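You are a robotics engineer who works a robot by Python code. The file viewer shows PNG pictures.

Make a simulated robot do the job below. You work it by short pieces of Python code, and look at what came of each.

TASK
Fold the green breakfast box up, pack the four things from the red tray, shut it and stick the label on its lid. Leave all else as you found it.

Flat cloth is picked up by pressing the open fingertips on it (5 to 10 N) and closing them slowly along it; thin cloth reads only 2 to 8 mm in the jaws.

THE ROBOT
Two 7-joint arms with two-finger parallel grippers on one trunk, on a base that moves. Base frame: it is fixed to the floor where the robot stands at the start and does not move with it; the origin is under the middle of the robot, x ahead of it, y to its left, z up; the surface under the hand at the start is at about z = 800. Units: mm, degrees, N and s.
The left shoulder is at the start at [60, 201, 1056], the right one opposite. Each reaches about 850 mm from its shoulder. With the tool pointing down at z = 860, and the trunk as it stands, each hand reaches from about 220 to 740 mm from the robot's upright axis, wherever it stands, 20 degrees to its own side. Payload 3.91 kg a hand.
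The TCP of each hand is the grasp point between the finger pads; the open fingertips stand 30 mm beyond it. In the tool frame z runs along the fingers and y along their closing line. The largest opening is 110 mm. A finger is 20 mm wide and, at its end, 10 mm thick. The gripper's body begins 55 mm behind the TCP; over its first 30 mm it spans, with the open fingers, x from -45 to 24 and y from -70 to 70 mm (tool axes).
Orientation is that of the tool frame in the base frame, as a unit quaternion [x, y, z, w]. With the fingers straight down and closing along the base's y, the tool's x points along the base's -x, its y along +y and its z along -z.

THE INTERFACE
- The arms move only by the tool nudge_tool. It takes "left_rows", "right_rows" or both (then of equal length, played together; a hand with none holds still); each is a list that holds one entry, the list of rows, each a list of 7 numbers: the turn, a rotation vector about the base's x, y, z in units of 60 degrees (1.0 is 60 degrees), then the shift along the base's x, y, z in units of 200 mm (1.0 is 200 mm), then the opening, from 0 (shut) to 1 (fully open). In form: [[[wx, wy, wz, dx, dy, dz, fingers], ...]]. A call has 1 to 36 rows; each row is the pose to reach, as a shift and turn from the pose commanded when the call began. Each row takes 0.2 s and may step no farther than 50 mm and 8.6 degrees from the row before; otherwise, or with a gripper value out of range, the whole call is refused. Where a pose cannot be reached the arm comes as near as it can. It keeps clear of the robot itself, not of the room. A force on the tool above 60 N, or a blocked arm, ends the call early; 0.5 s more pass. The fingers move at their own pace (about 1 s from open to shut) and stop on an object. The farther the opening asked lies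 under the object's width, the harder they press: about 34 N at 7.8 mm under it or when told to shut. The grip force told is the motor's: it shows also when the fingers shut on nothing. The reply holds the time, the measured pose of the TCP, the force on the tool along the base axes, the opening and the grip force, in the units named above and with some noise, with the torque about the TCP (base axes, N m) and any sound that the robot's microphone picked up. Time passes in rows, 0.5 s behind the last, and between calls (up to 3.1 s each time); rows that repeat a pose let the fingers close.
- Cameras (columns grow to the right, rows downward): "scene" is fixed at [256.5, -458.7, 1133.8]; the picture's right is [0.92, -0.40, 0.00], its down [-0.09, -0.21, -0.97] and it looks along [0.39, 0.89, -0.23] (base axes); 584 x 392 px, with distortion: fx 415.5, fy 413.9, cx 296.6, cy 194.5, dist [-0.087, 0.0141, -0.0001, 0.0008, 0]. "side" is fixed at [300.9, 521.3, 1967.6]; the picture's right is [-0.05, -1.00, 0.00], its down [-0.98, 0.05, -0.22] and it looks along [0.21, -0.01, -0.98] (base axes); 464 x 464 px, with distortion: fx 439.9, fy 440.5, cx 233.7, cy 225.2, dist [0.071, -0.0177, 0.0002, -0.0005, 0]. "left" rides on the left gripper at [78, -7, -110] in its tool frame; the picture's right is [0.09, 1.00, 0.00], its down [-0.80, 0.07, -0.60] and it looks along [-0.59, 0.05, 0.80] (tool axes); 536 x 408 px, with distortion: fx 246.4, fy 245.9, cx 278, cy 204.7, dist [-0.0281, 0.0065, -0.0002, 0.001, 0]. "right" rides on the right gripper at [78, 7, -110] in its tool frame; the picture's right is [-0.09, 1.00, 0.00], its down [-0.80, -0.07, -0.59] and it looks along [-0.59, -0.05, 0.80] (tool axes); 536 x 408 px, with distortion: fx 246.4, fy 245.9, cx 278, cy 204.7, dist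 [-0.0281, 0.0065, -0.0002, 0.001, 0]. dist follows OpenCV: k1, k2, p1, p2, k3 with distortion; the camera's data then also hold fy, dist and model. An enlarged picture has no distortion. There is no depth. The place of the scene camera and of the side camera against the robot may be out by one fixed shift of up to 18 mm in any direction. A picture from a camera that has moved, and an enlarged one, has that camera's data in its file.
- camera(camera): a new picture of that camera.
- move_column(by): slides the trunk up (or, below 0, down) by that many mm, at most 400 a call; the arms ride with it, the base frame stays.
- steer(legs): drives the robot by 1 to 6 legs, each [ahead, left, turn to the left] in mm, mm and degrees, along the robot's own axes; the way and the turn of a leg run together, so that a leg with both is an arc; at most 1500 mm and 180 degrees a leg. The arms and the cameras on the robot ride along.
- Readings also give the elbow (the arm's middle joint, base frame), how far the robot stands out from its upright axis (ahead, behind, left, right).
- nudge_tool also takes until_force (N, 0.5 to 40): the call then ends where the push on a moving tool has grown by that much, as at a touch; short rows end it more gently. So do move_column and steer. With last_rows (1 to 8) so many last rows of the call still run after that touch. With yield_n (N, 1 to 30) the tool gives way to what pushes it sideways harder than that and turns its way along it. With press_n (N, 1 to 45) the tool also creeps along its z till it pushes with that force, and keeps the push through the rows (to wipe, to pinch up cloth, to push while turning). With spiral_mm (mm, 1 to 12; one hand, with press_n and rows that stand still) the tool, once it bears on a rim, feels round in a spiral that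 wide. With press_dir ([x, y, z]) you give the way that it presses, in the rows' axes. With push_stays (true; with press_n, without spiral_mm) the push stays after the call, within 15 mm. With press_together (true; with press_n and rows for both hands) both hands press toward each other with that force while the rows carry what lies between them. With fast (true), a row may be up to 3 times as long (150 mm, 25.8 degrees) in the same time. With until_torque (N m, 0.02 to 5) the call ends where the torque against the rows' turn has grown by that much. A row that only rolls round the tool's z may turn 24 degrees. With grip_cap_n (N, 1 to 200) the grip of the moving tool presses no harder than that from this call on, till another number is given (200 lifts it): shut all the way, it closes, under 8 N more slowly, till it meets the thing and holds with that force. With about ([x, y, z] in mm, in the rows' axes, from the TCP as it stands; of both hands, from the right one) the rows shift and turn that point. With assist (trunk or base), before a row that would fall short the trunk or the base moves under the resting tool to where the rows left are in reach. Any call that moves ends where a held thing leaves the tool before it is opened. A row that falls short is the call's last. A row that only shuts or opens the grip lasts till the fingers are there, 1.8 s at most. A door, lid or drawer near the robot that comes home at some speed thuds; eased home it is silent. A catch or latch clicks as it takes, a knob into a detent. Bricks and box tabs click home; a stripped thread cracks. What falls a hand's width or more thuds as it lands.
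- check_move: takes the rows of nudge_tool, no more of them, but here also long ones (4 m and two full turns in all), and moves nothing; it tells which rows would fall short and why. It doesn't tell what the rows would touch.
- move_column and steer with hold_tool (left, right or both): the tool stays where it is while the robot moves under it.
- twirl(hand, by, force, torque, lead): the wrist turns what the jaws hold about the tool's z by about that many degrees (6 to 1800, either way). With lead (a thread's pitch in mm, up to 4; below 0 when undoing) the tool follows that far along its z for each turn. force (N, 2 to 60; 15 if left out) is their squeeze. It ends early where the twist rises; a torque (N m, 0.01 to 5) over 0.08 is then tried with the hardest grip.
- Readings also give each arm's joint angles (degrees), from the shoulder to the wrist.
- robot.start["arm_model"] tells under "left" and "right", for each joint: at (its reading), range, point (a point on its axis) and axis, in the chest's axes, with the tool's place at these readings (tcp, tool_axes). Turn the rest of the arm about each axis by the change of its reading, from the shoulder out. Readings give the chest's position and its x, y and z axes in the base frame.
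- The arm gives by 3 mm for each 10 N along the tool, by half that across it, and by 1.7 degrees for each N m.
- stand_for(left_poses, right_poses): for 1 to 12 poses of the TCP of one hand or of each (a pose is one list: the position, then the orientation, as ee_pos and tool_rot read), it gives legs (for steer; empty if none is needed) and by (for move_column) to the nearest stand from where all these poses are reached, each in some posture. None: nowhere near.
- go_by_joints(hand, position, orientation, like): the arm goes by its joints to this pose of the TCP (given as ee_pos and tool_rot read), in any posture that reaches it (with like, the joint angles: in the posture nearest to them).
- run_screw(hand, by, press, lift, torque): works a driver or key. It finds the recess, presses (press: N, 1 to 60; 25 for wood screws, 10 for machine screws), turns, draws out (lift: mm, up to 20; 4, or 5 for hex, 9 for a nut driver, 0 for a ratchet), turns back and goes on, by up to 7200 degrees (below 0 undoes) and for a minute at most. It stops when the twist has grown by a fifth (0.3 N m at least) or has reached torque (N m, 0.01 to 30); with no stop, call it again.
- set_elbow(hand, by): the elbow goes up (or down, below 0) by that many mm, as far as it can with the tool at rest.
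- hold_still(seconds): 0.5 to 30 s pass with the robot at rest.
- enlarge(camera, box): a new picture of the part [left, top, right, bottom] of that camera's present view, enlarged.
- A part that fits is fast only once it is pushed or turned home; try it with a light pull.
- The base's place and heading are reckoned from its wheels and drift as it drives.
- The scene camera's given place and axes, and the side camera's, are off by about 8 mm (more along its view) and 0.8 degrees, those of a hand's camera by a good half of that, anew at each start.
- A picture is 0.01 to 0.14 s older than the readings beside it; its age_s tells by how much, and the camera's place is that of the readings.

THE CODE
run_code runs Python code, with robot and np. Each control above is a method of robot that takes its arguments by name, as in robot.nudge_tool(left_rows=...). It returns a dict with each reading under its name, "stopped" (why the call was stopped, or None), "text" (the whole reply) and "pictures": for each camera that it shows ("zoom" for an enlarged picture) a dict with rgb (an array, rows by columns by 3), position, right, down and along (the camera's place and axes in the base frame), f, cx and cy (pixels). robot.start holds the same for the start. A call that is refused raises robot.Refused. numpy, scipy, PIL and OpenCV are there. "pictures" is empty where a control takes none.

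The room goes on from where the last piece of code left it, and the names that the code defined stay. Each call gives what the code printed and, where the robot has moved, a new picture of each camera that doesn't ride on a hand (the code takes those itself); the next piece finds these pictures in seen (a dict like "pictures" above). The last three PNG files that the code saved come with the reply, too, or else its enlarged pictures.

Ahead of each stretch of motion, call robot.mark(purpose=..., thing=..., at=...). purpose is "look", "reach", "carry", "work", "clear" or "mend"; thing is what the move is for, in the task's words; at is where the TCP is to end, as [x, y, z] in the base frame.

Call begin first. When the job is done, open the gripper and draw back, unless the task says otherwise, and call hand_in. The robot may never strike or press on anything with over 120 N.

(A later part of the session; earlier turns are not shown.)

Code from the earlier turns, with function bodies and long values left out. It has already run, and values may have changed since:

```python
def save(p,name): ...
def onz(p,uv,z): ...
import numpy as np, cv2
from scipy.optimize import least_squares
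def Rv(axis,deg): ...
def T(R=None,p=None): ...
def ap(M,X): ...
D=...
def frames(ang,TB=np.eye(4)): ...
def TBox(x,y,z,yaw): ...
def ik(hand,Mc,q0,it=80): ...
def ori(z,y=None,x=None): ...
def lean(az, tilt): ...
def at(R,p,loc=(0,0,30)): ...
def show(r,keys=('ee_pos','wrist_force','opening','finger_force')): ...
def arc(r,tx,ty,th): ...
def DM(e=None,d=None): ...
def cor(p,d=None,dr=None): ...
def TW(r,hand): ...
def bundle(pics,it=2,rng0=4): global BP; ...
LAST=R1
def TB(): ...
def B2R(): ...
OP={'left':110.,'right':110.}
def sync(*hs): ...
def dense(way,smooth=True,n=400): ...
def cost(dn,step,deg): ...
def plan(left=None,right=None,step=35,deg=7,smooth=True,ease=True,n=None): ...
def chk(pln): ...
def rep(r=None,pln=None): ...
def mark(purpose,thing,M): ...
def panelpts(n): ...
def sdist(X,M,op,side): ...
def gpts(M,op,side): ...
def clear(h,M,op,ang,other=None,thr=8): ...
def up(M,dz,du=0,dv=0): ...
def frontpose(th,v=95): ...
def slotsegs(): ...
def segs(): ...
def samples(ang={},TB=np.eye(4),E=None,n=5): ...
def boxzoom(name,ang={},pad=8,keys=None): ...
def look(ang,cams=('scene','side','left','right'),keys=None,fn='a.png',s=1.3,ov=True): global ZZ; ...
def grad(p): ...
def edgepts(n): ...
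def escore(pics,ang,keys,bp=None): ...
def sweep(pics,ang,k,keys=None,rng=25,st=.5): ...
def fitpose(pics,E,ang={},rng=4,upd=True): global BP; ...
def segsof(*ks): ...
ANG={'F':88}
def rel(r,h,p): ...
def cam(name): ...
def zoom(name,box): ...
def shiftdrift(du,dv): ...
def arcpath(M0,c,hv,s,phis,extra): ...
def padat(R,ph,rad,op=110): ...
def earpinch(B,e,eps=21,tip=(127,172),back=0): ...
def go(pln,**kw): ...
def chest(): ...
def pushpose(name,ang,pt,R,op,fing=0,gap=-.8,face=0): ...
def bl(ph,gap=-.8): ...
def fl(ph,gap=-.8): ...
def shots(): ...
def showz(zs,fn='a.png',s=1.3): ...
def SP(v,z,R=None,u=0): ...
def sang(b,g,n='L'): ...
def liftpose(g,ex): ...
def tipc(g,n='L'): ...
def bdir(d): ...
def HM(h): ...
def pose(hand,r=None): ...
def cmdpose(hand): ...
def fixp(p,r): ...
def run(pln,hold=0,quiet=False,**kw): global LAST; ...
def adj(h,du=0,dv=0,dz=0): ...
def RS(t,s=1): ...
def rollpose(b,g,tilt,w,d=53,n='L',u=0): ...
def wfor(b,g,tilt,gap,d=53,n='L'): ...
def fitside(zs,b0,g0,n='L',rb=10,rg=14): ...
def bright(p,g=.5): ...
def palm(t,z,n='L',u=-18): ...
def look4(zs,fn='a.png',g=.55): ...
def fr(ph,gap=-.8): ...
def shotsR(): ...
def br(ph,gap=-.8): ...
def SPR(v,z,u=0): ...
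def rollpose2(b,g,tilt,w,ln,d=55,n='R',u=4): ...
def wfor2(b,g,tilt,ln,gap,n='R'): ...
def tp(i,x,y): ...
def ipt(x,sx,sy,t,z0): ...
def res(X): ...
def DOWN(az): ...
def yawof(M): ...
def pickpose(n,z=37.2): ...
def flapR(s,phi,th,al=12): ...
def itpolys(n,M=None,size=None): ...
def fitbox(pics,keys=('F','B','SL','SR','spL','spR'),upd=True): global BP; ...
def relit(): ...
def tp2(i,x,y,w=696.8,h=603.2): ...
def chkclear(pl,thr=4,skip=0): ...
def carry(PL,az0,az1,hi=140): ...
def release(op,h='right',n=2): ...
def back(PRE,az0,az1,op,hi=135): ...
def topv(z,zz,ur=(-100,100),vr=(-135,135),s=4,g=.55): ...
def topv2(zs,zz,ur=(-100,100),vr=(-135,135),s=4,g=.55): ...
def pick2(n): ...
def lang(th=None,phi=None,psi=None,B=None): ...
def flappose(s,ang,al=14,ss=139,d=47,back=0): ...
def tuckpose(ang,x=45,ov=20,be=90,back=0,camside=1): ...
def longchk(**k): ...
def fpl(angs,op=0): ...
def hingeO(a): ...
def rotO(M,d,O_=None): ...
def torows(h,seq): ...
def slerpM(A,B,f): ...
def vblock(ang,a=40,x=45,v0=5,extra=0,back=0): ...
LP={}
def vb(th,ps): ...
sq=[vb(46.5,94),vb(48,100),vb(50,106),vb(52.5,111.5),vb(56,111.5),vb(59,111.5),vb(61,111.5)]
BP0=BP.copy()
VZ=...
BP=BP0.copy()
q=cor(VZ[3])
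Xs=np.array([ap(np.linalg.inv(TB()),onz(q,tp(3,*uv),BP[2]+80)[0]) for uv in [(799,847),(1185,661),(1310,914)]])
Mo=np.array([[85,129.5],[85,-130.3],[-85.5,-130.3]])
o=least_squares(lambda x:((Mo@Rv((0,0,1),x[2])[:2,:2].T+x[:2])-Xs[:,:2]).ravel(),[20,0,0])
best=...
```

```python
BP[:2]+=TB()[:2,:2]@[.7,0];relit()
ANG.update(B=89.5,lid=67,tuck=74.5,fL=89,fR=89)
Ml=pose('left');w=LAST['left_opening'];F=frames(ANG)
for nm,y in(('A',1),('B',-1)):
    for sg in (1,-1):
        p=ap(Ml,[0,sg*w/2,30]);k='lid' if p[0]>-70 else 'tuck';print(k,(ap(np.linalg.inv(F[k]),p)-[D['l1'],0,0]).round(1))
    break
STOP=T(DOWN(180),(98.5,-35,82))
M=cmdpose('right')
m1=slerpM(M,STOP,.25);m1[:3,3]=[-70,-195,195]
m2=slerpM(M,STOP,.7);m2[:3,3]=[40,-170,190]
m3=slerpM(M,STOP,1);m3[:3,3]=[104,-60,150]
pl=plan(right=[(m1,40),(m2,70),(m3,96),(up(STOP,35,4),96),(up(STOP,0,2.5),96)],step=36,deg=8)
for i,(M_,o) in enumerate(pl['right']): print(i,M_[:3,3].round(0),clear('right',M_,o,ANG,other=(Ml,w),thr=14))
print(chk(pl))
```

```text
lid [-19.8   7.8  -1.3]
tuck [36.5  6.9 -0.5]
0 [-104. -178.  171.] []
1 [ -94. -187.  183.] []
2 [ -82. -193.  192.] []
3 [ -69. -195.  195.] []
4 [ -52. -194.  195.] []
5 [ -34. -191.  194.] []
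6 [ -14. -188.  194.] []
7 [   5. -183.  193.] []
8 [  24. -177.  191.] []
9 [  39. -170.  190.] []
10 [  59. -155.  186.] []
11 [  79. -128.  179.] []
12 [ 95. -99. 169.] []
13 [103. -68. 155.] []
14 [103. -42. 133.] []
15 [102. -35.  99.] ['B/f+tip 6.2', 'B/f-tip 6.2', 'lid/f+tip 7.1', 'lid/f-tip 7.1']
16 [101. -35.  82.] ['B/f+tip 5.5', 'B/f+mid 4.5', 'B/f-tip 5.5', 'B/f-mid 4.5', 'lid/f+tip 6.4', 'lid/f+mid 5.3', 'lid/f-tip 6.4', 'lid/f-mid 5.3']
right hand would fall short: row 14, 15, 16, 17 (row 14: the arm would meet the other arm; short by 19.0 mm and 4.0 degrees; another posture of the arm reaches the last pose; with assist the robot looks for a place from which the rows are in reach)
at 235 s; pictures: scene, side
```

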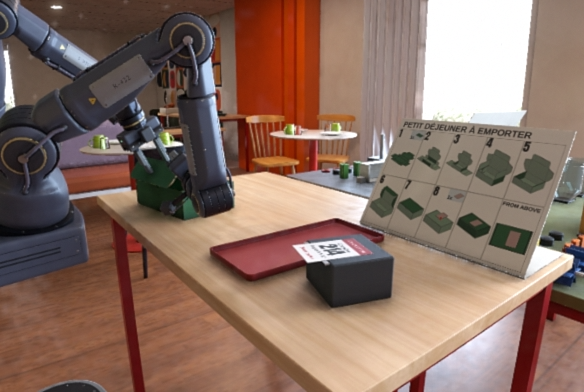

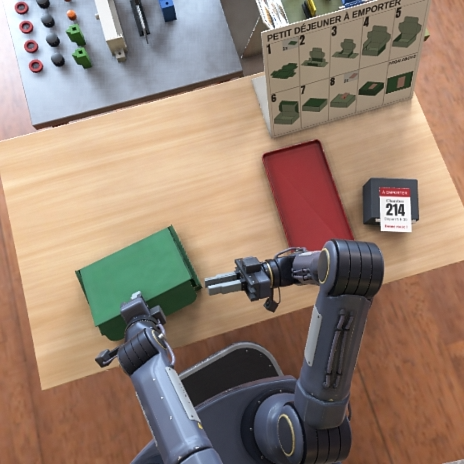

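```python
for h in('left','right'): print(h,ap(np.linalg.inv(B2R()),LAST[h+'_elbow']).round(0),LAST[h+'_joint angles'],ap(pose(h),[0,0,-205]).round(0))
def stopplan(t,vc,op,zt=54,xaz=180):
    S_=at(ori(lean(270,t),x=(np.cos(np.radians(xaz)),np.sin(np.radians(xaz)),0)),(98.5,vc,zt));M=cmdpose('right')
    m1=slerpM(M,S_,.25);m1[:3,3]=[-70,-200,190]
    m2=slerpM(M,S_,.7);m2[:3,3]=[40,-185,180]
    m3=S_@T(None,(0,0,-65));m3[0,3]+=6
    return S_,plan(right=[(m1,30),(m2,op),(m3,op),(up(S_,0,2.5),op)],step=36,deg=8)
for t,vc,op in [(15,-20,70),(25,-5,56),(25,-20,56),(30,-15,50),(30,-30,50)]:
    S_,pl=stopplan(t,vc,op);print(t,vc,op,len(pl['right']),clear('right',S_,op,ANG,other=(Ml,w),thr=12),chk(pl)[:170])
```

```text
left [-441.  -30.  506.] [92.3, -61.6, 108.8, 115.4, -126.1, -32.2, 77.9] [-175.    7.  340.]
right [-209. -374.  425.] [23.5, 48.7, -13.8, 114.4, -105.9, -99.2, 57.0] [-158. -366.  117.]
15 -20 70 16 ['B/f+tip 3.0', 'B/f+mid 10.8', 'B/f-tip 3.1', 'B/f-mid 2.0', 'lid/f+tip 3.8', 'lid/f+mid 9.7', 'lid/f-tip 7.9', 'lid/f-mid 2.8'] every row is in reach
25 -5 56 15 ['B/f+tip 3.0', 'B/f+mid 11.9', 'B/f-tip 3.1', 'B/f-mid 2.0', 'lid/f+tip 3.8', 'lid/f+mid 10.7', 'lid/f-tip 11.7', 'lid/f-mid 2.8'] every row is in reach
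25 -20 56 15 ['B/f+tip 3.0', 'B/f+mid 11.9', 'B/f-tip 3.1', 'B/f-mid 2.0', 'lid/f+tip 3.8', 'lid/f+mid 10.7', 'lid/f-tip 11.7', 'lid/f-mid 2.8'] every row is in reach
30 -15 50 15 ['B/f+tip 3.0', 'B/f+mid 11.5', 'B/f-tip 3.1', 'B/f-mid 2.0', 'lid/f+tip 3.8', 'lid/f+mid 10.3', 'lid/f-mid 2.8', 'lid/body 11.9'] every row is in reach
30 -30 50 14 ['B/f+tip 3.0', 'B/f+mid 11.5', 'B/f-tip 3.1', 'B/f-mid 2.0', 'lid/f+tip 3.8', 'lid/f+mid 10.3', 'lid/f-mid 2.8'] every row is in reach
at 235 s; pictures: scene, side
```

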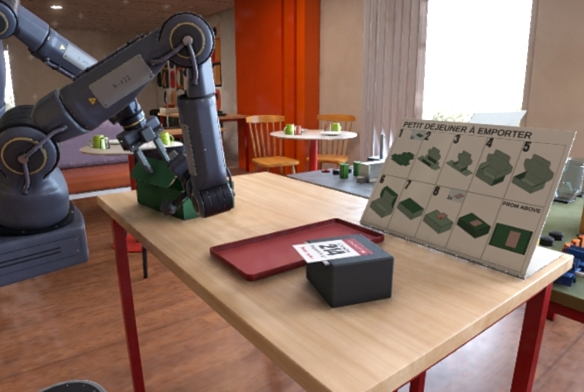

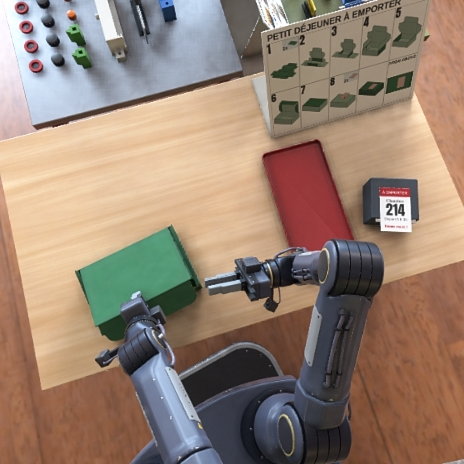

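```python
def vb2(th,ps,gA=0,gB=0,a=40,x=42,v0=6,B=89.5):
    F=frames({**ANG,'B':B,'lid':th+90-B,'tuck':ps});A=ap(F['lid'],[D['l1']-a,v0,-gA]);Bp=ap(F['tuck'],[D['l1']+x,v0,-gB]);y=(A-Bp)/np.linalg.norm(A-Bp)
    z=np.cross([0,1,0],y);z=z if z[2]<0 else -z
    return (at(ori(z,x=(0,1,0)),(A+Bp)/2),float(np.linalg.norm(A-Bp)))
S_,_=stopplan(25,-3,60,52);S_[0,3]-=1.5;M=cmdpose('right')
m1=slerpM(M,S_,.25);m1[:3,3]=[-70,-200,190];m2=slerpM(M,S_,.7);m2[:3,3]=[40,-185,180];m3=S_@T(None,(0,0,-65));m3[0,3]+=7
pR=plan(right=[(m1,30),(m2,60),(m3,60),(up(S_@T(None,(0,0,-12)),0,4),60),(S_,60)],step=36,deg=8)['right']
L1,w1=vb2(66.5,74.5,gA=12,gB=1);Mc=cmdpose('left');print(L1[:3,3].round(1),round(w1,1),np.degrees(np.arctan2(L1[0,2],-L1[2,2])).round(1))
n=len(pR);pL=[(Mc,48.8)]*(n-6)+[(up(Mc,1.5,-1),60),(up(Mc,2,-1),w1+2)]+[(up(slerpM(Mc,L1,f),2*(1-f)),w1+2) for f in (.35,.7,1)]+[(L1,w1+2)]
for i in range(n-6,n): print(clear('left',pL[i][0],pL[i][1],ANG,thr=6))
pl={'left':pL,'right':pR}
mark('mend','back wall of the breakfast box',S_);r=go(pl)
VZ=[zoom('scene',[120,135,250,225]),cam('right'),zoom('left',[190,40,400,290]),zoom('side',[65,215,215,355])]
print(sweep(VZ,ANG,'lid',['lid','tuck'],rng=5),sweep(VZ,ANG,'tuck',rng=8))
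showz([bright(z,.6) for z in VZ])
```

```text
[-71.9   6.  156.2] 75.6 21.3
['tuck/f-tip 3.9']
[]
['tuck/f-tip 5.2']
['tuck/f-tip 3.1']
['tuck/f-tip 2.3']
['tuck/f-tip 2.3']
t 238.5 stopped: None
  left tcp [-72.    7.8 155.6] F [-2.21  0.17  0.5 ] Tq [ 0.05  0.1  -0.02] op 77.5 grip 0.0 err [-0.1  1.8 -0.5] 0.5deg
  right tcp [ 96.9 -14.6  80.3] F [ 3.47 -0.27  2.2 ] Tq [-0.03 -0.04  0.04] op 59.9 grip 0.1 err [-0.1  1.   1.1] 0.5deg
  # left joints allow a turn about the tool's z of: [270.0, -100.0]
  # right joints allow a turn about the tool's z of: [0.0, -350.0]
(65.0, 138.6, 60.1) (74.0, 140.5, 85.7)
at 239 s; pictures: scene, side, a.png
```

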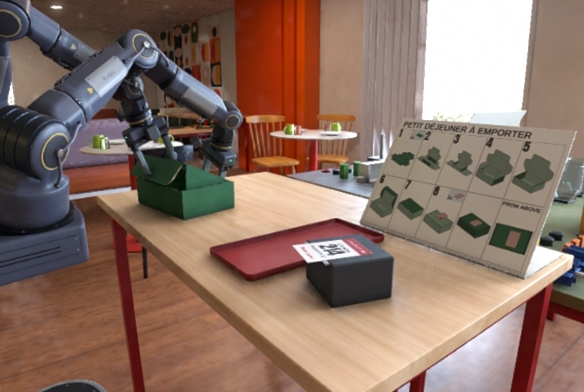

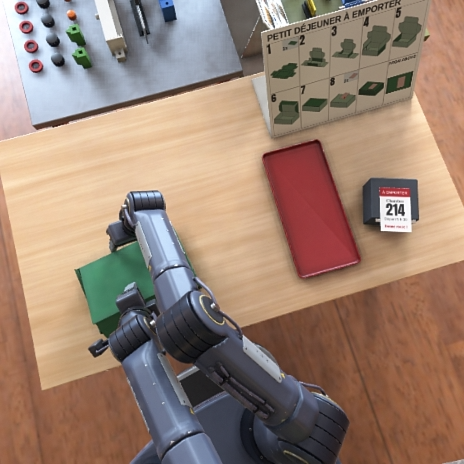

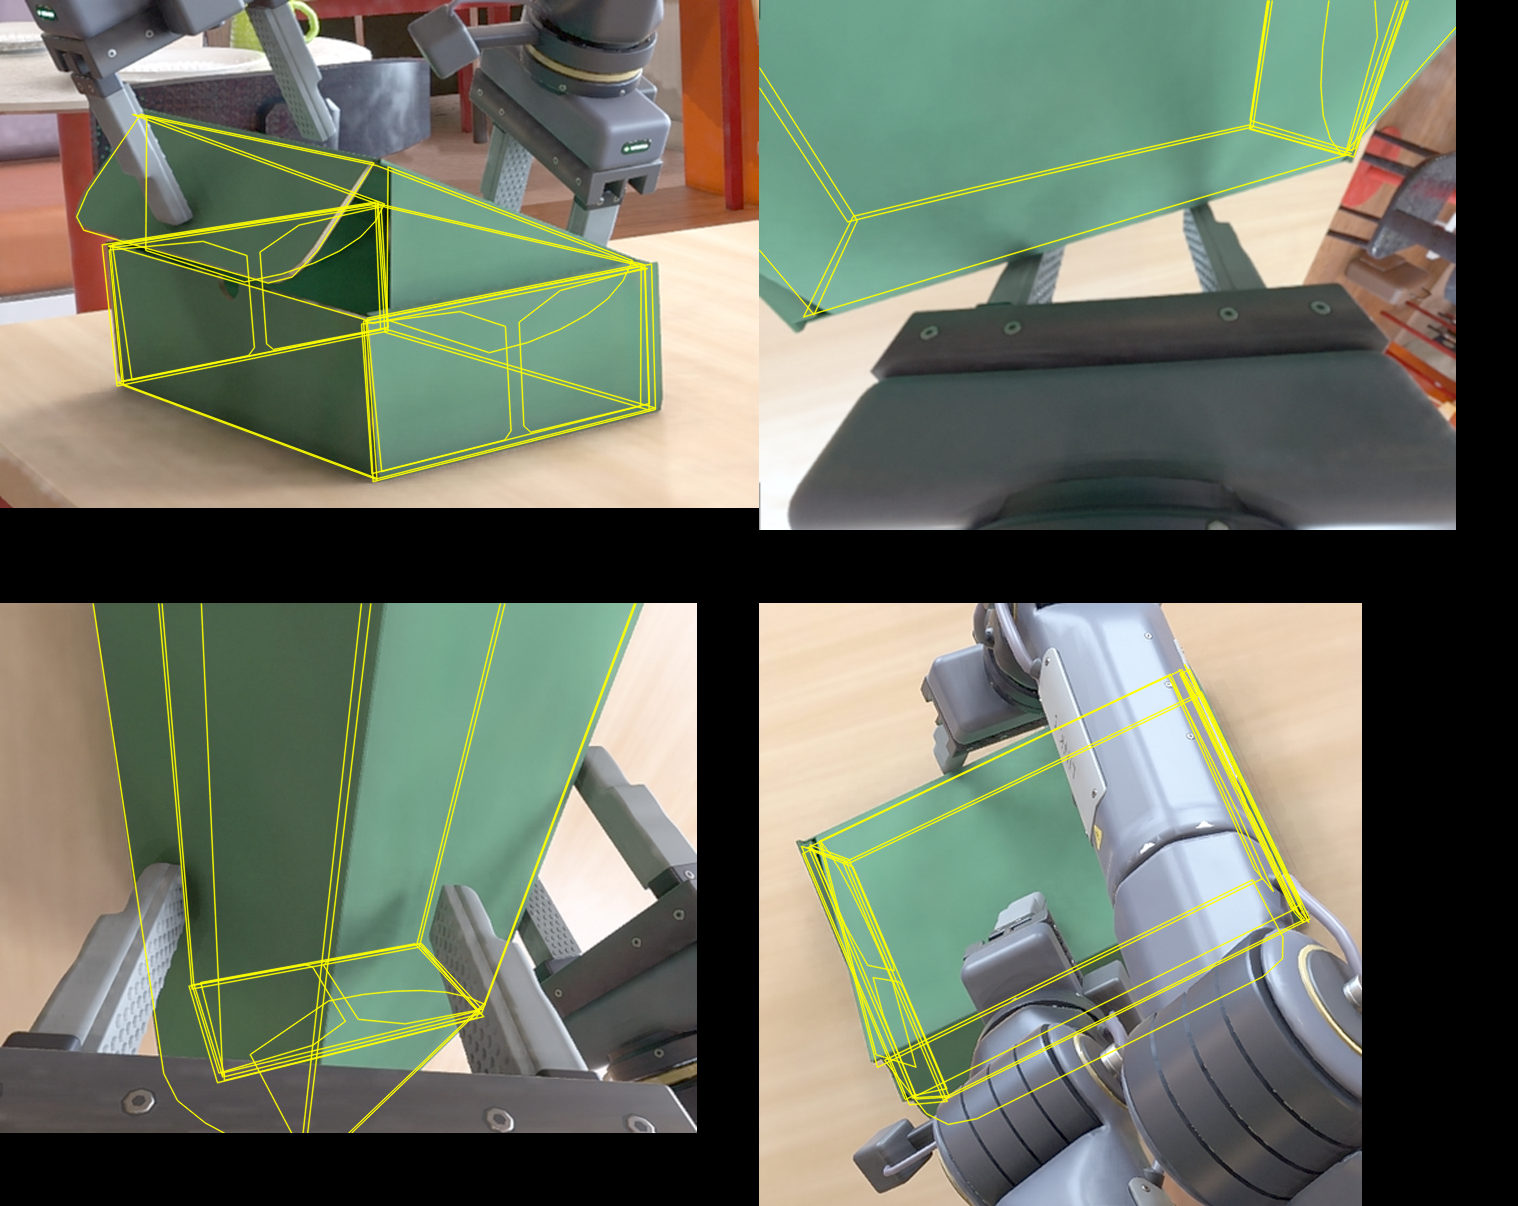

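```python
fitbox([VZ[0],VZ[1],VZ[3]],keys=('F','SR','spR','SL','spL'),upd=False)
BP[:2]+=TB()[:2,:2]@[1.0,0.3]
ANG.update(B=90);print(sweep(VZ,ANG,'lid',['lid','tuck','fR'],rng=3),sweep(VZ,ANG,'tuck',rng=5))
RL=cmdpose('left')[:3,:3];RL=ori(lean(180,21.3),x=(0,1,0));WV=OP['left']
sgB=-1 if (RL@[0,1,0])[0]>0 else 1
def bpose(th,ps,x=42,g=0,R=None,wv=None):
    R=RL if R is None else R;wv=WV if wv is None else wv
    a={**ANG,'B':90,'lid':th,'tuck':ps};F=frames(a);M=at(R,ap(F['tuck'],[D['l1']+x,6.5,-g]),(0,sgB*wv/2,30))
    A=ap(np.linalg.inv(F['lid'])@M,[0,-sgB*wv/2,30]);return M,(round(D['l1']-A[0],1),round(-A[2],1)),ap(F['tuck'],[D['t1'],0,0])[[0,2]].round(1)
Mc=pose('left');print('B now',(ap(np.linalg.inv(frames(ANG)['tuck'])@Mc,[0,sgB*WV/2,30])-[D['l1'],0,0]).round(1))
st=[(64.3,80),(64,86),(63.3,91),(62,95),(60.8,99),(60.3,104),(60.3,108),(60.5,111)]
for t,p in st+[(64,111),(67,111),(69.5,111)]: M,a_,tip=bpose(t,p);print(t,p,M[:3,3].round(1),a_,tip)
pl={'left':[(bpose(t,p,g=-.5)[0],WV) for t,p in st]}
mark('work','front tuck of the lid',pl['left'][-1][0]);r=go(pl,until_force=14)
ANG.update(lid=61,tuck=108)
VZ=[zoom('scene',[120,135,250,225]),zoom('scene',[150,155,210,200]),zoom('left',[190,40,400,290]),zoom('side',[65,215,215,355])]
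best=max((escore(VZ,{**ANG,'lid':t,'tuck':p},['lid','tuck']),t,p) for t in np.arange(57,70,.5) for p in np.arange(92,118,1.));print(best)
ANG.update(lid=best[1],tuck=best[2]);print('tip',ap(frames(ANG)['tuck'],[D['t1'],0,0]).round(1))
showz([bright(z,.6) for z in VZ]);look4(VZ[:2],'b.png')
```

```text
box moved [ 3.7 -0.   0. ] -0.6 score 223 122
(64.5, 175.1, 101.0) (75.5, 142.6, 108.5)
B now [49.1  7.6  0.9]
64.3 80 [-66.3   6.5 160.1] (np.float64(44.2), np.float64(14.2)) [-108.4   94.7]
64 86 [-62.5   6.5 158.5] (np.float64(48.2), np.float64(13.7)) [-102.2   91.6]
63.3 91 [-58.9   6.5 158.8] (np.float64(51.2), np.float64(14.2)) [-96.6  90.8]
62 95 [-55.4   6.5 161.2] (np.float64(52.8), np.float64(15.4)) [-91.9  92.7]
60.8 99 [-51.9   6.5 163.4] (np.float64(54.5), np.float64(16.7)) [-87.1  94.4]
60.3 104 [-48.1   6.5 163.6] (np.float64(57.6), np.float64(17.7)) [-81.1  93.9]
60.3 108 [-45.2   6.5 162.8] (np.float64(60.4), np.float64(18.4)) [-76.3  92.6]
60.5 111 [-43.2   6.5 161.8] (np.float64(62.7), np.float64(18.9)) [-72.7  91.3]
64 111 [-45.4   6.5 152.4] (np.float64(66.3), np.float64(15.8)) [-73.2  81.8]
67 111 [-46.8   6.5 144.3] (np.float64(69.2), np.float64(13.0)) [-73.1  73.6]
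69.5 111 [-47.7   6.5 137.5] (np.float64(71.5), np.float64(10.5)) [-72.7  66.8]
t 240.6 stopped: None
  left tcp [-41.7   6.8 162.5] F [-3.29  0.96  1.5 ] Tq [ 0.03  0.22 -0.01] op 77.7 grip 1.4 err [1.1 0.3 0.8] 0.7deg
  right tcp [ 95.6 -14.8  79.9] F [ 3.69 -1.02  0.9 ] Tq [-0.02 -0.03  0.  ] op 59.9 grip 0.0 
  # left joints allow a turn about the tool's z of: [130.0, -40.0]
(np.float64(186.44449230943363), np.float64(58.0), np.float64(110.0))
tip [-73.3   0.   98.4]
at 241 s; pictures: scene, side, a.png, b.png
```

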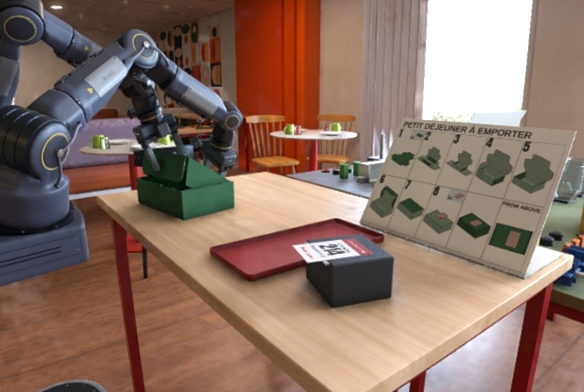

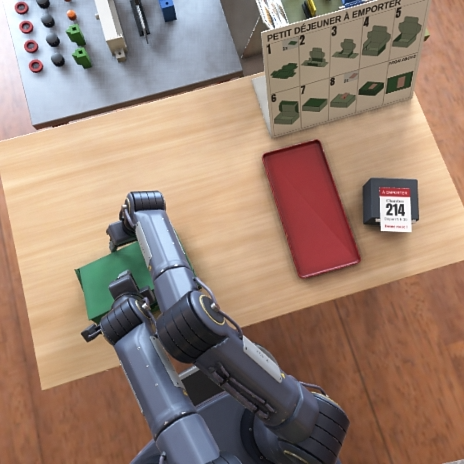

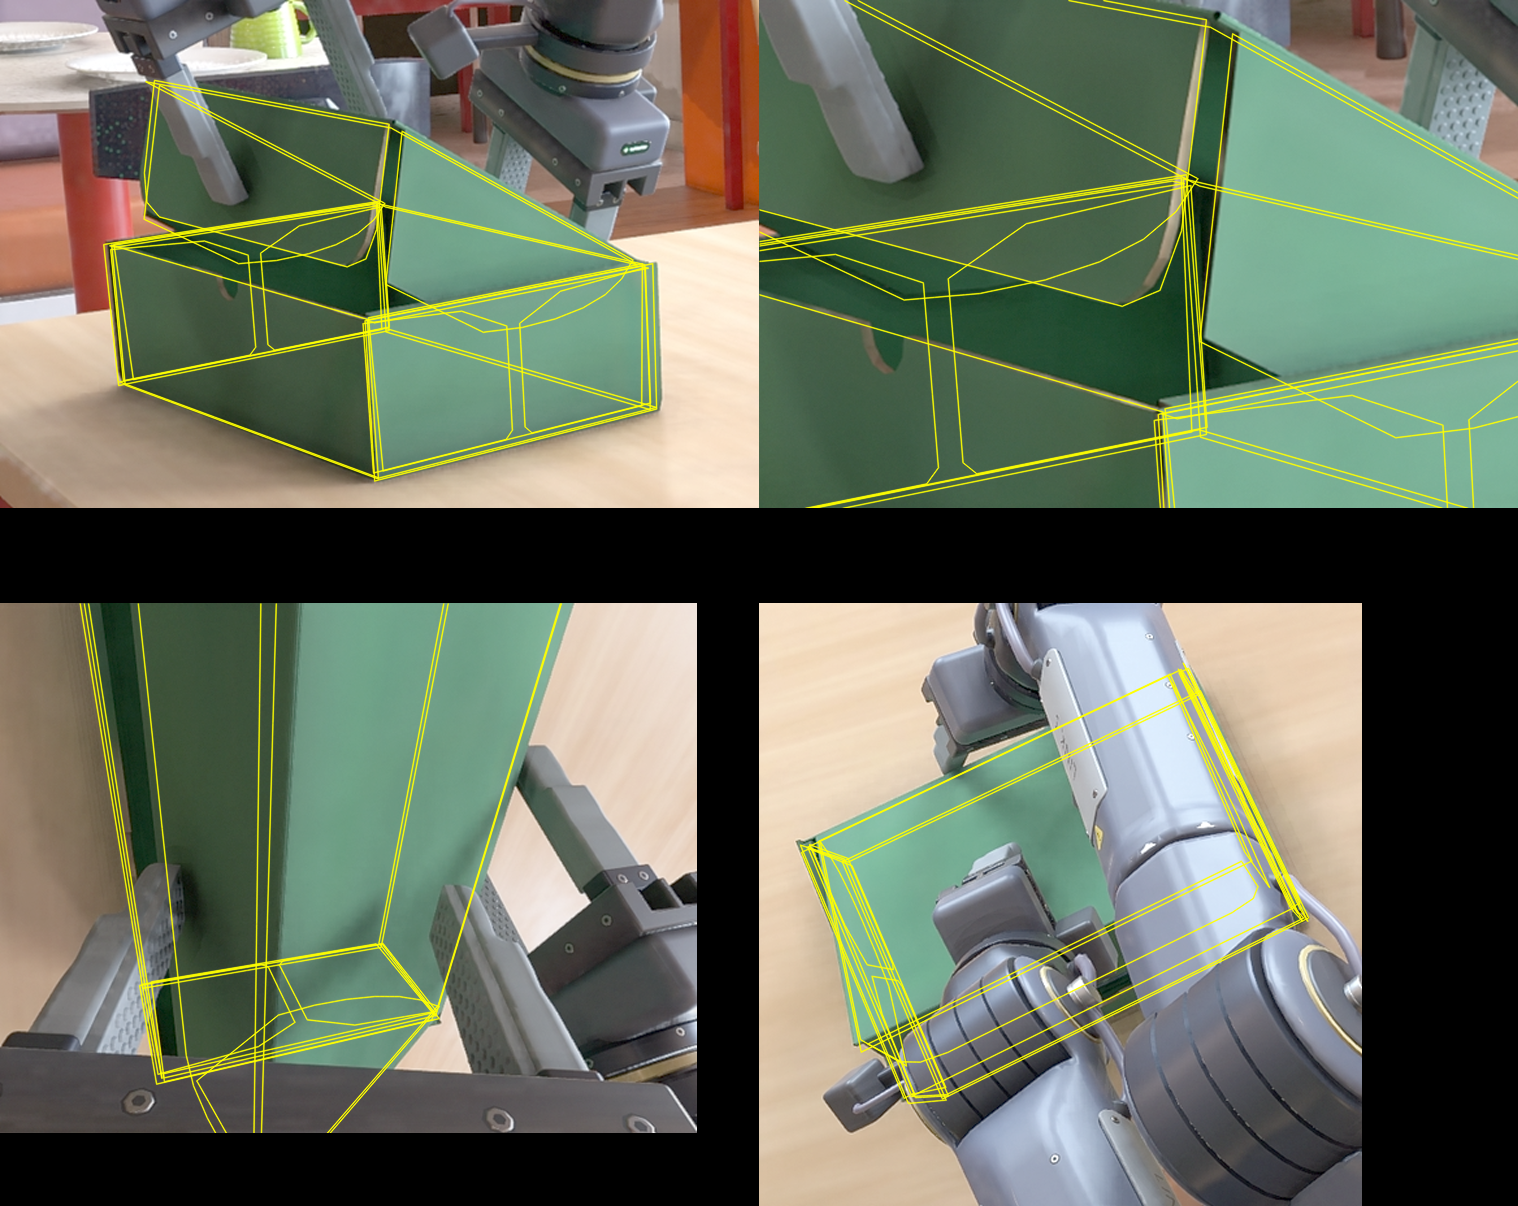

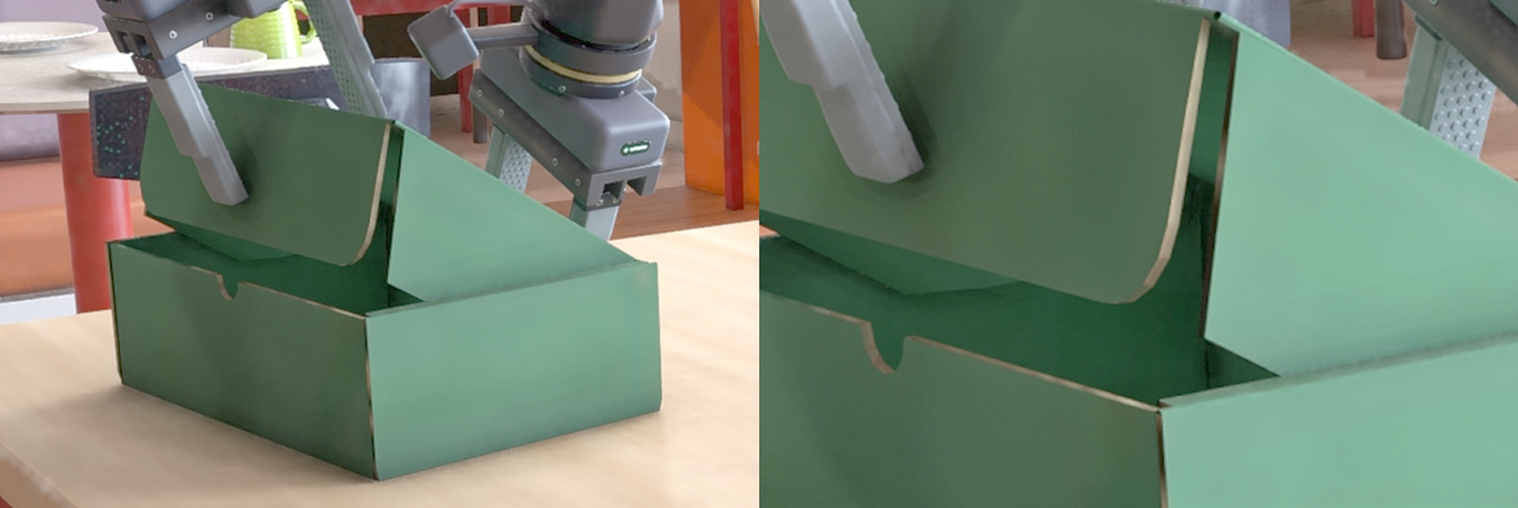

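```python
ANG.update(lid=58,tuck=109.3)
Mc=cmdpose('left');cb=ap(np.linalg.inv(frames(ANG)['tuck'])@Mc,[0,sgB*WV/2,30])-[D['l1'],0,0];print(cb.round(1))
def leanfor(th,ps,gap):
    ls=np.arange(0,35,.25);g=[bpose(th,ps,cb[0],-cb[2],ori(lean(180,l),x=(0,1,0)))[1][1] for l in ls];return ls[np.argmin(np.abs(np.array(g)-gap))]
rows=[]
for t,gap in [(59.5,11),(61.5,7),(63.5,3),(65.5,1),(67.5,0),(69.5,0)]:
    l=leanfor(t,109.3,gap);M,a_,tip=bpose(t,109.3,cb[0],-cb[2],ori(lean(180,l),x=(0,1,0)));rows.append((M,WV));print(t,l,M[:3,3].round(1),a_,tip,clear('left',M,WV,{**ANG,'lid':t},other=(pose('right'),60),thr=6))
print(chk({'left':rows}))
```

```text
[48.8  6.5  1.3]
59.5 18.5 [-41.7   6.5 156.4] (np.float64(66.9), np.float64(10.9)) [-74.6  94.5] ['tuck/f-tip 0.3']
61.5 16.25 [-41.3   6.5 150. ] (np.float64(71.1), np.float64(7.0)) [-75.   88.9] ['tuck/f-tip 0.4', 'other/addon 30.0']
63.5 14.25 [-40.9   6.5 143.6] (np.float64(74.8), np.float64(3.0)) [-75.2  83.4] ['lid/f+tip 3.1', 'tuck/f-tip 0.2', 'other/addon 26.1']
65.5 14.25 [-41.7   6.5 138.2] (np.float64(76.5), np.float64(0.9)) [-75.3  77.9] ['lid/f+tip 1.3', 'tuck/f-tip 0.0', 'other/body 26.7']
67.5 15.25 [-43.    6.5 133.3] (np.float64(77.4), np.float64(-0.1)) [-75.1  72.3] ['lid/f+tip 1.3', 'tuck/f-tip -0.0', 'other/body 24.8']
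69.5 17.25 [-44.8   6.5 128.8] (np.float64(77.4), np.float64(-0.1)) [-74.8  66.8] ['lid/f+tip 1.3', 'tuck/f-tip -0.0', 'other/body 23.9']
every row is in reach
at 241 s; pictures: scene, side
```

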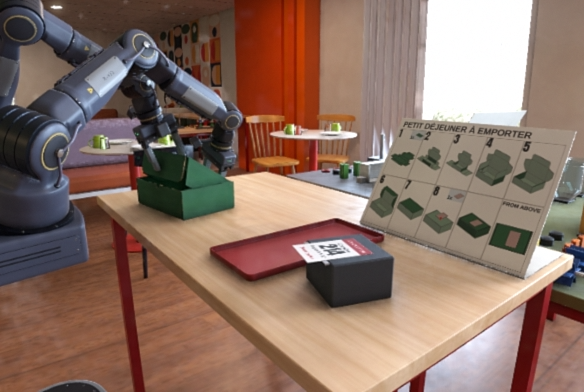

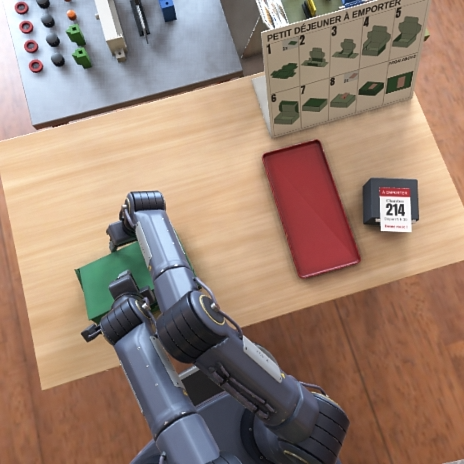

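```python
mark('work','lid of the breakfast box',rows[-1][0]);r=go({'left':rows},until_force=14)
VZ=[zoom('scene',[120,135,250,225]),zoom('scene',[150,160,210,205]),zoom('left',[190,40,400,290]),zoom('side',[65,215,215,355])]
best=max((escore(VZ,{**ANG,'lid':t,'tuck':p},['lid','tuck','fR']),t,p) for t in np.arange(63,75,.5) for p in np.arange(98,116,1.));print(best)
ANG.update(lid=best[1],tuck=best[2]);print('tip',ap(frames(ANG)['tuck'],[D['t1'],0,0]).round(1))
look4(VZ,'b.png')
```

```text
t 242.5 stopped: None
  left tcp [-45.    7.9 128.6] F [-3.83 -1.09  5.4 ] Tq [ 0.02 -0.21  0.  ] op 77.9 grip 2.2 err [-0.2  1.4 -0.2] 0.5deg
  right tcp [ 95.6 -14.8  79.9] F [3.56 0.45 1.1 ] Tq [-0.01 -0.05  0.01] op 59.9 grip 0.0 
  # left joints allow a turn about the tool's z of: [270.0, -40.0]
(np.float64(212.7392598555864), np.float64(65.0), np.float64(103.0))
tip [-82.9   0.   80.6]
at 243 s; pictures: scene, side, b.png
```

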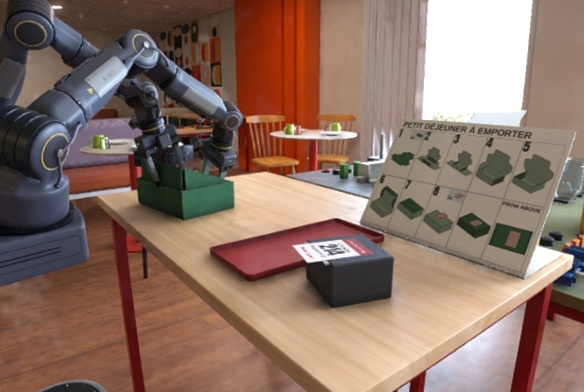

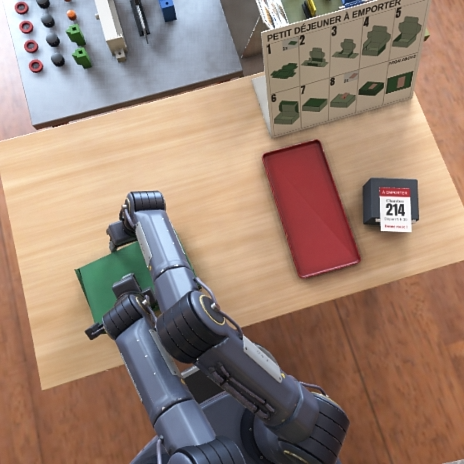

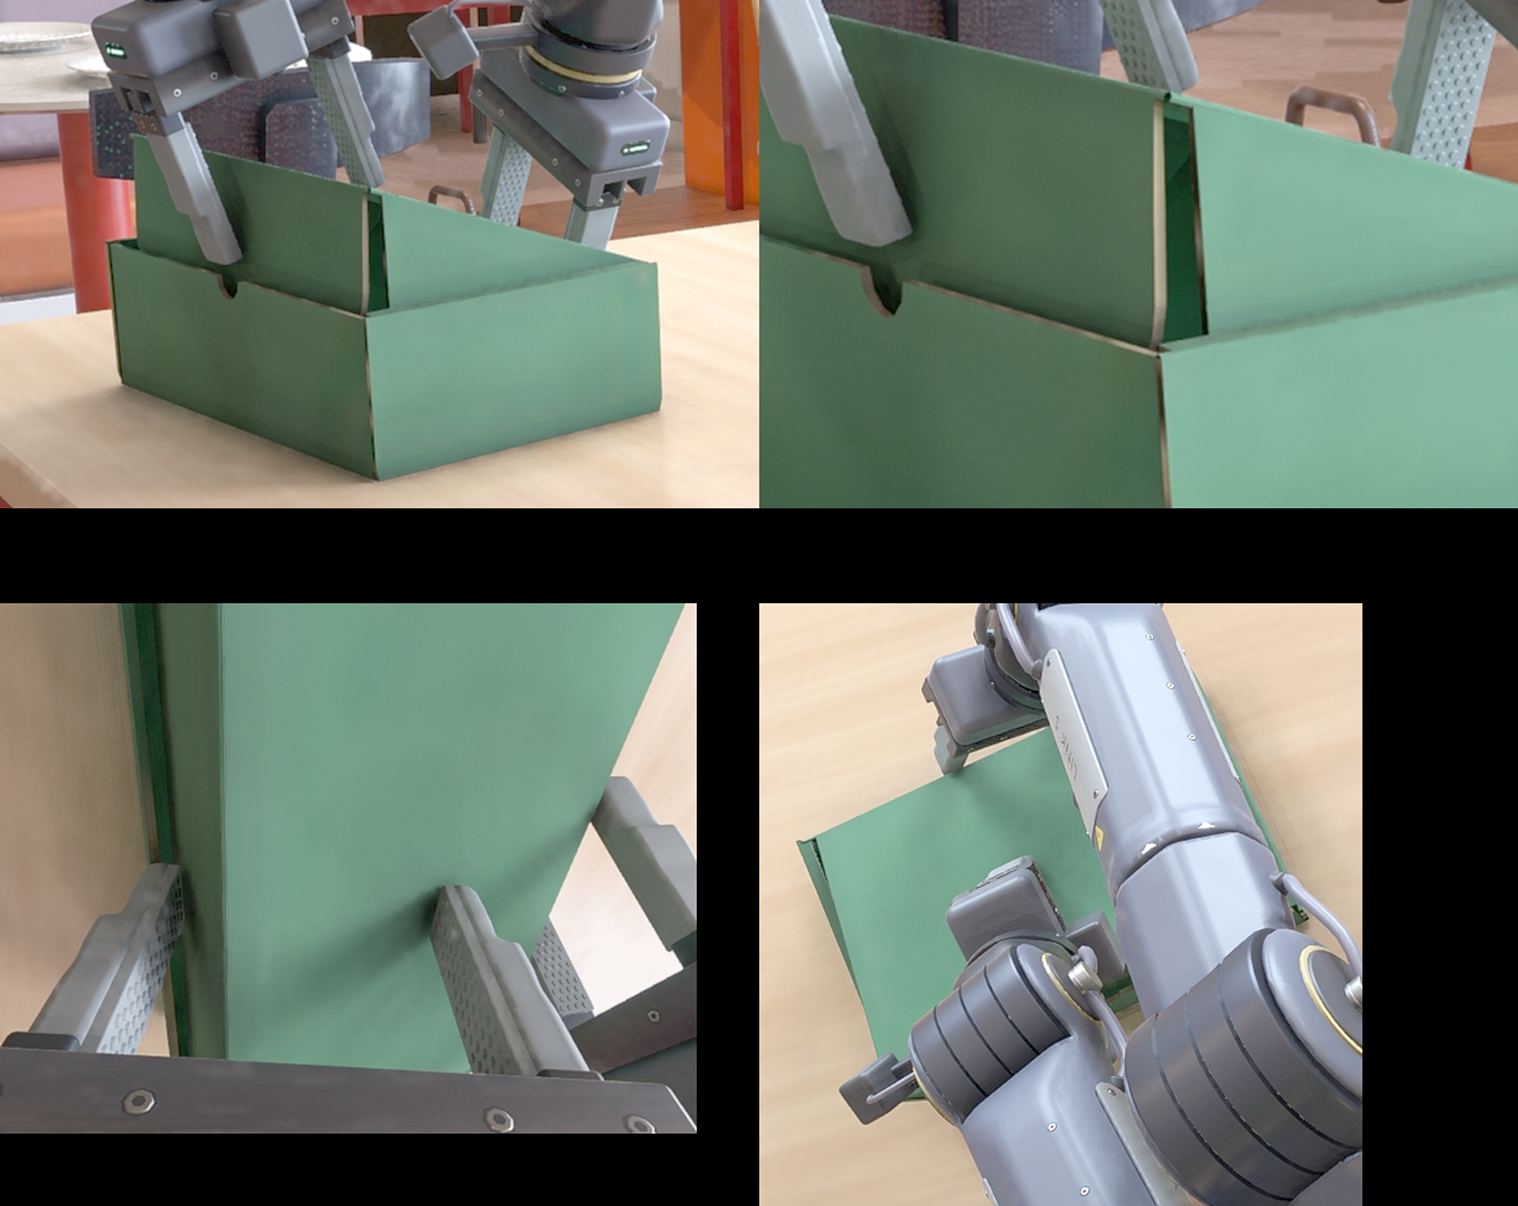

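```python
ANG.update(lid=69.5,tuck=108)
zc=zoom('scene',[480,215,540,270]);save(cv2.resize(zc['rgb'],None,fx=2.4,fy=2.4,interpolation=cv2.INTER_CUBIC),'a.png');print(zc['rgb'].shape)
src=np.float32([[890,447],[1153,511],[1095,675],[833,597]]);dst=np.float32([[85,129],[85,-129],[-85,-129],[-85,129]])
Hh=cv2.getPerspectiveTransform(src,dst);print(cv2.perspectiveTransform(np.float32([[[988,500],[1065,519],[1027,625],[950,604]]]),Hh).round(1))
save(cv2.resize(bright(zoom('side',[370,65,425,110]),.7)['rgb'],None,fx=2,fy=2,interpolation=cv2.INTER_CUBIC),'b.png')
ex=(LP['FL']+LP['FR']-LP['NL']-LP['NR']);ex[2]=0;LW=T(Rv((0,0,1),np.degrees(np.arctan2(ex[1],ex[0]))),(LP['NL']+LP['NR'])/2);LW[2,3]=874.6
LM=np.linalg.inv(TB())@LW;print(LM[:3,3].round(1),yawof(LM))
def labgrip(cs,ov=18,back=0): return at(ori((1,0,0),x=(0,cs,0)),(ov-back,0,0))
def labplace(pitch,u0=0,v0=-14,dz=0):
    return T(None,(u0+57,v0,81.5+dz))@T(Rv((0,1,0),pitch))@T(None,(-114,0,0))
M=cmdpose('right');U1=up(M@T(None,(0,0,-70)),0,8)
for cs in (1,-1):
    G=LM@labgrip(cs);PRE=LM@labgrip(cs,back=50);m1=slerpM(U1,PRE,.3);m1[:3,3]=[40,-260,190];m2=slerpM(U1,PRE,.8);m2[:3,3]=[-190,-500,170]
    PLc=labplace(14)@labgrip(cs)
    print(cs,longchk(right=[U1,m1,m2,PRE,G,up(G,60)]))
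```

```text
(391, 584, 3)
[[[ 55.5  18. ]
  [ 55.9 -56.6]
  [-56.8 -56.9]
  [-58.   17.7]]]
[-179.5 -626.7   75.1] -28.768106738542688
1 every row is in reach
-1 right hand would fall short: row 3, 4, 5, 6 (row 3: joint 5 at its end (1 is at the shoulder); short by 82.0 mm and 15.0 degrees; another posture of the arm reaches the last pose; with assist the robot looks for a place from which the rows are in reach)
at 243 s; pictures: scene, side, a.png, b.png
```

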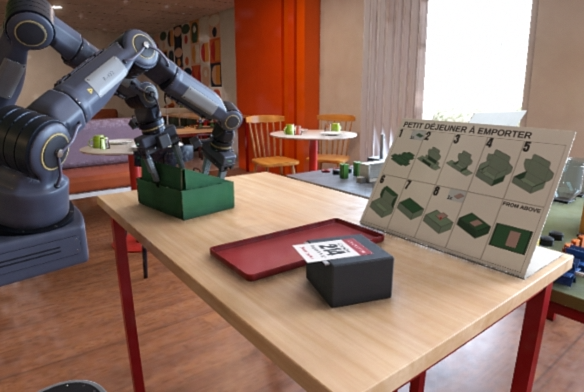

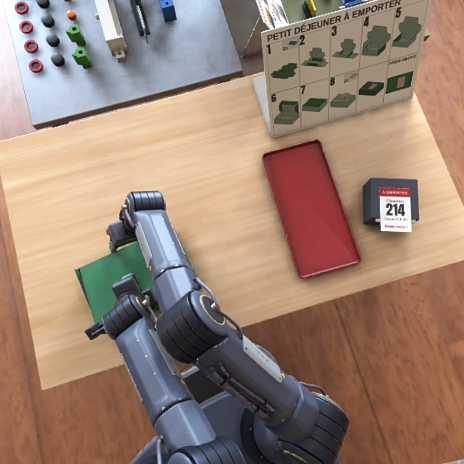

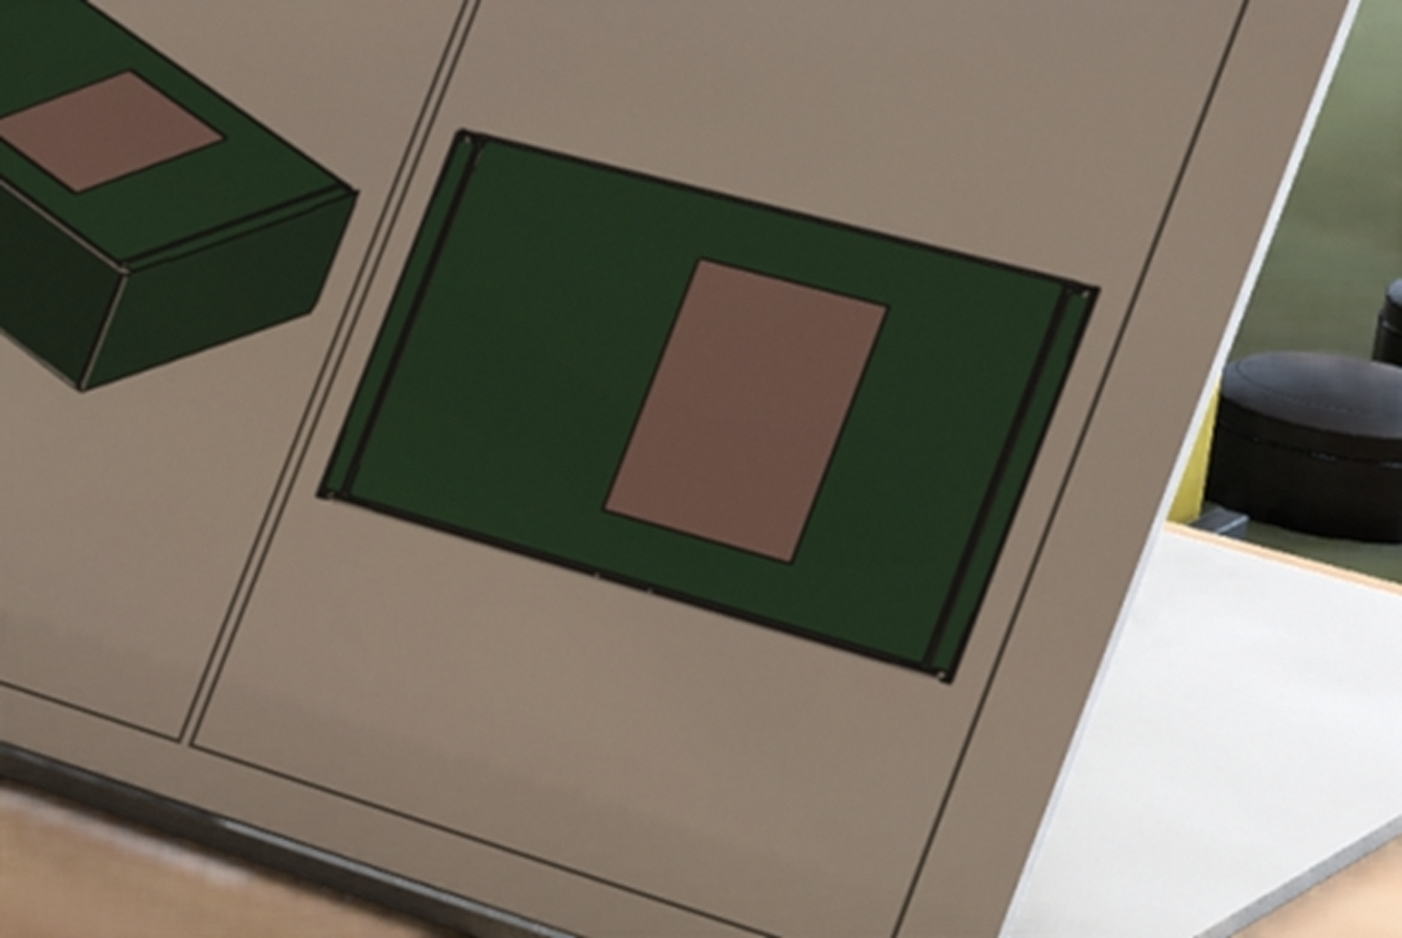

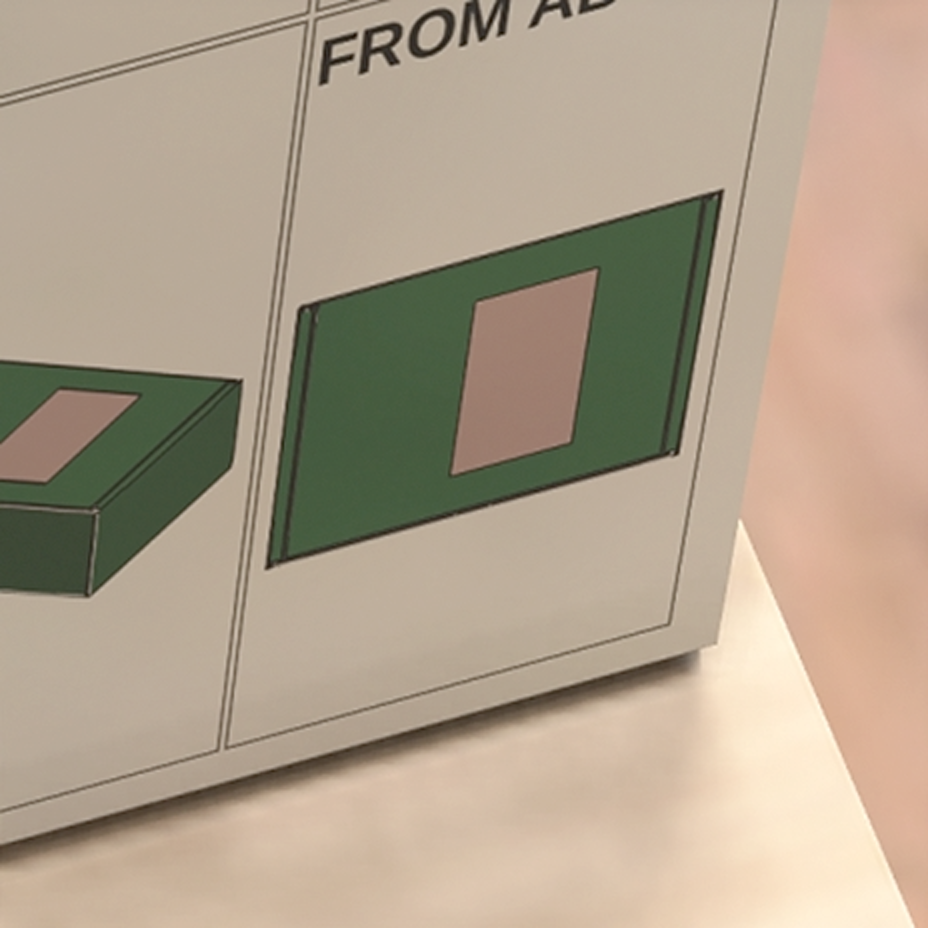

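```python
Mc=cmdpose('left');R17=Mc[:3,:3];A0=ap(Mc,[0,-sgB*WV/2,30]);O=hingeO(ANG);print(A0.round(1),O.round(1))
def apose(d,wv,du=0,R=None):
    A=O+Rv((0,-1,0),d)@(A0-O)+[du,0,0];return (at(R17 if R is None else R,A,(0,-sgB*wv/2,30)),wv)
rows=[apose(0,92),apose(1,106),apose(4,106),apose(8,106),apose(12,106),apose(16,106),apose(19,106),apose(21,106),apose(22,106)]
for (M,o),d in zip(rows,(0,1,4,8,12,16,19,21,22)): print(M[:3,3].round(1),clear('left',M,o,{**ANG,'lid':69.5+d,'tuck':104-d*.6},other=(pose('right'),60),thr=12))
mark('work','lid of the breakfast box',rows[-1][0]);r=go({'left':rows},until_force=20)
VZ=[zoom('scene',[120,135,250,225]),zoom('scene',[150,160,210,205]),zoom('left',[100,40,450,290]),zoom('side',[65,215,215,355])]
look4(VZ,'b.png')
```

```text
[  1.2   6.5 111.7] [83.3  0.  79.5]
[-51.7   6.5 126.7] ['F/f-tip 5.3', 'lid/f+tip 1.3', 'tuck/f-tip 7.3', 'other/body 23.9']
[-58.9   6.5 123.2] ['lid/f+tip 1.3', 'other/body 23.8']
[-60.4   6.5 118.8] ['lid/f+tip 1.4', 'other/body 23.4']
[-62.    6.5 112.9] ['lid/f+tip 1.4', 'other/body 24.2']
[-63.2   6.5 106.8] ['lid/f+tip 1.3', 'other/body 25.5']
[-64.    6.5 100.7] ['lid/f+tip 1.1', 'other/body 26.9']
[-64.4   6.5  96.1] ['lid/f+tip 0.9', 'other/body 27.8']
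[-64.4   6.5  93. ] ['lid/f+tip 0.8', 'other/body 28.4']
[-64.4   6.5  91.5] ['lid/f+tip 0.8', 'other/body 28.7']
t 245.1 stopped: None
  left tcp [-63.2   6.6  91. ] F [ 0.02 -1.75  4.  ] Tq [ 0.02 -0.28 -0.06] op 106.3 grip 0.3 err [ 1.3  0.1 -0.5] 0.6deg
  right tcp [ 96.  -16.2  80.7] F [-0.05  0.13  0.2 ] Tq [0.   0.01 0.03] op 60.1 grip 0.2 
  # left joints allow a turn about the tool's z of: [270.0, -80.0]
at 245 s; pictures: scene, side, b.png
```

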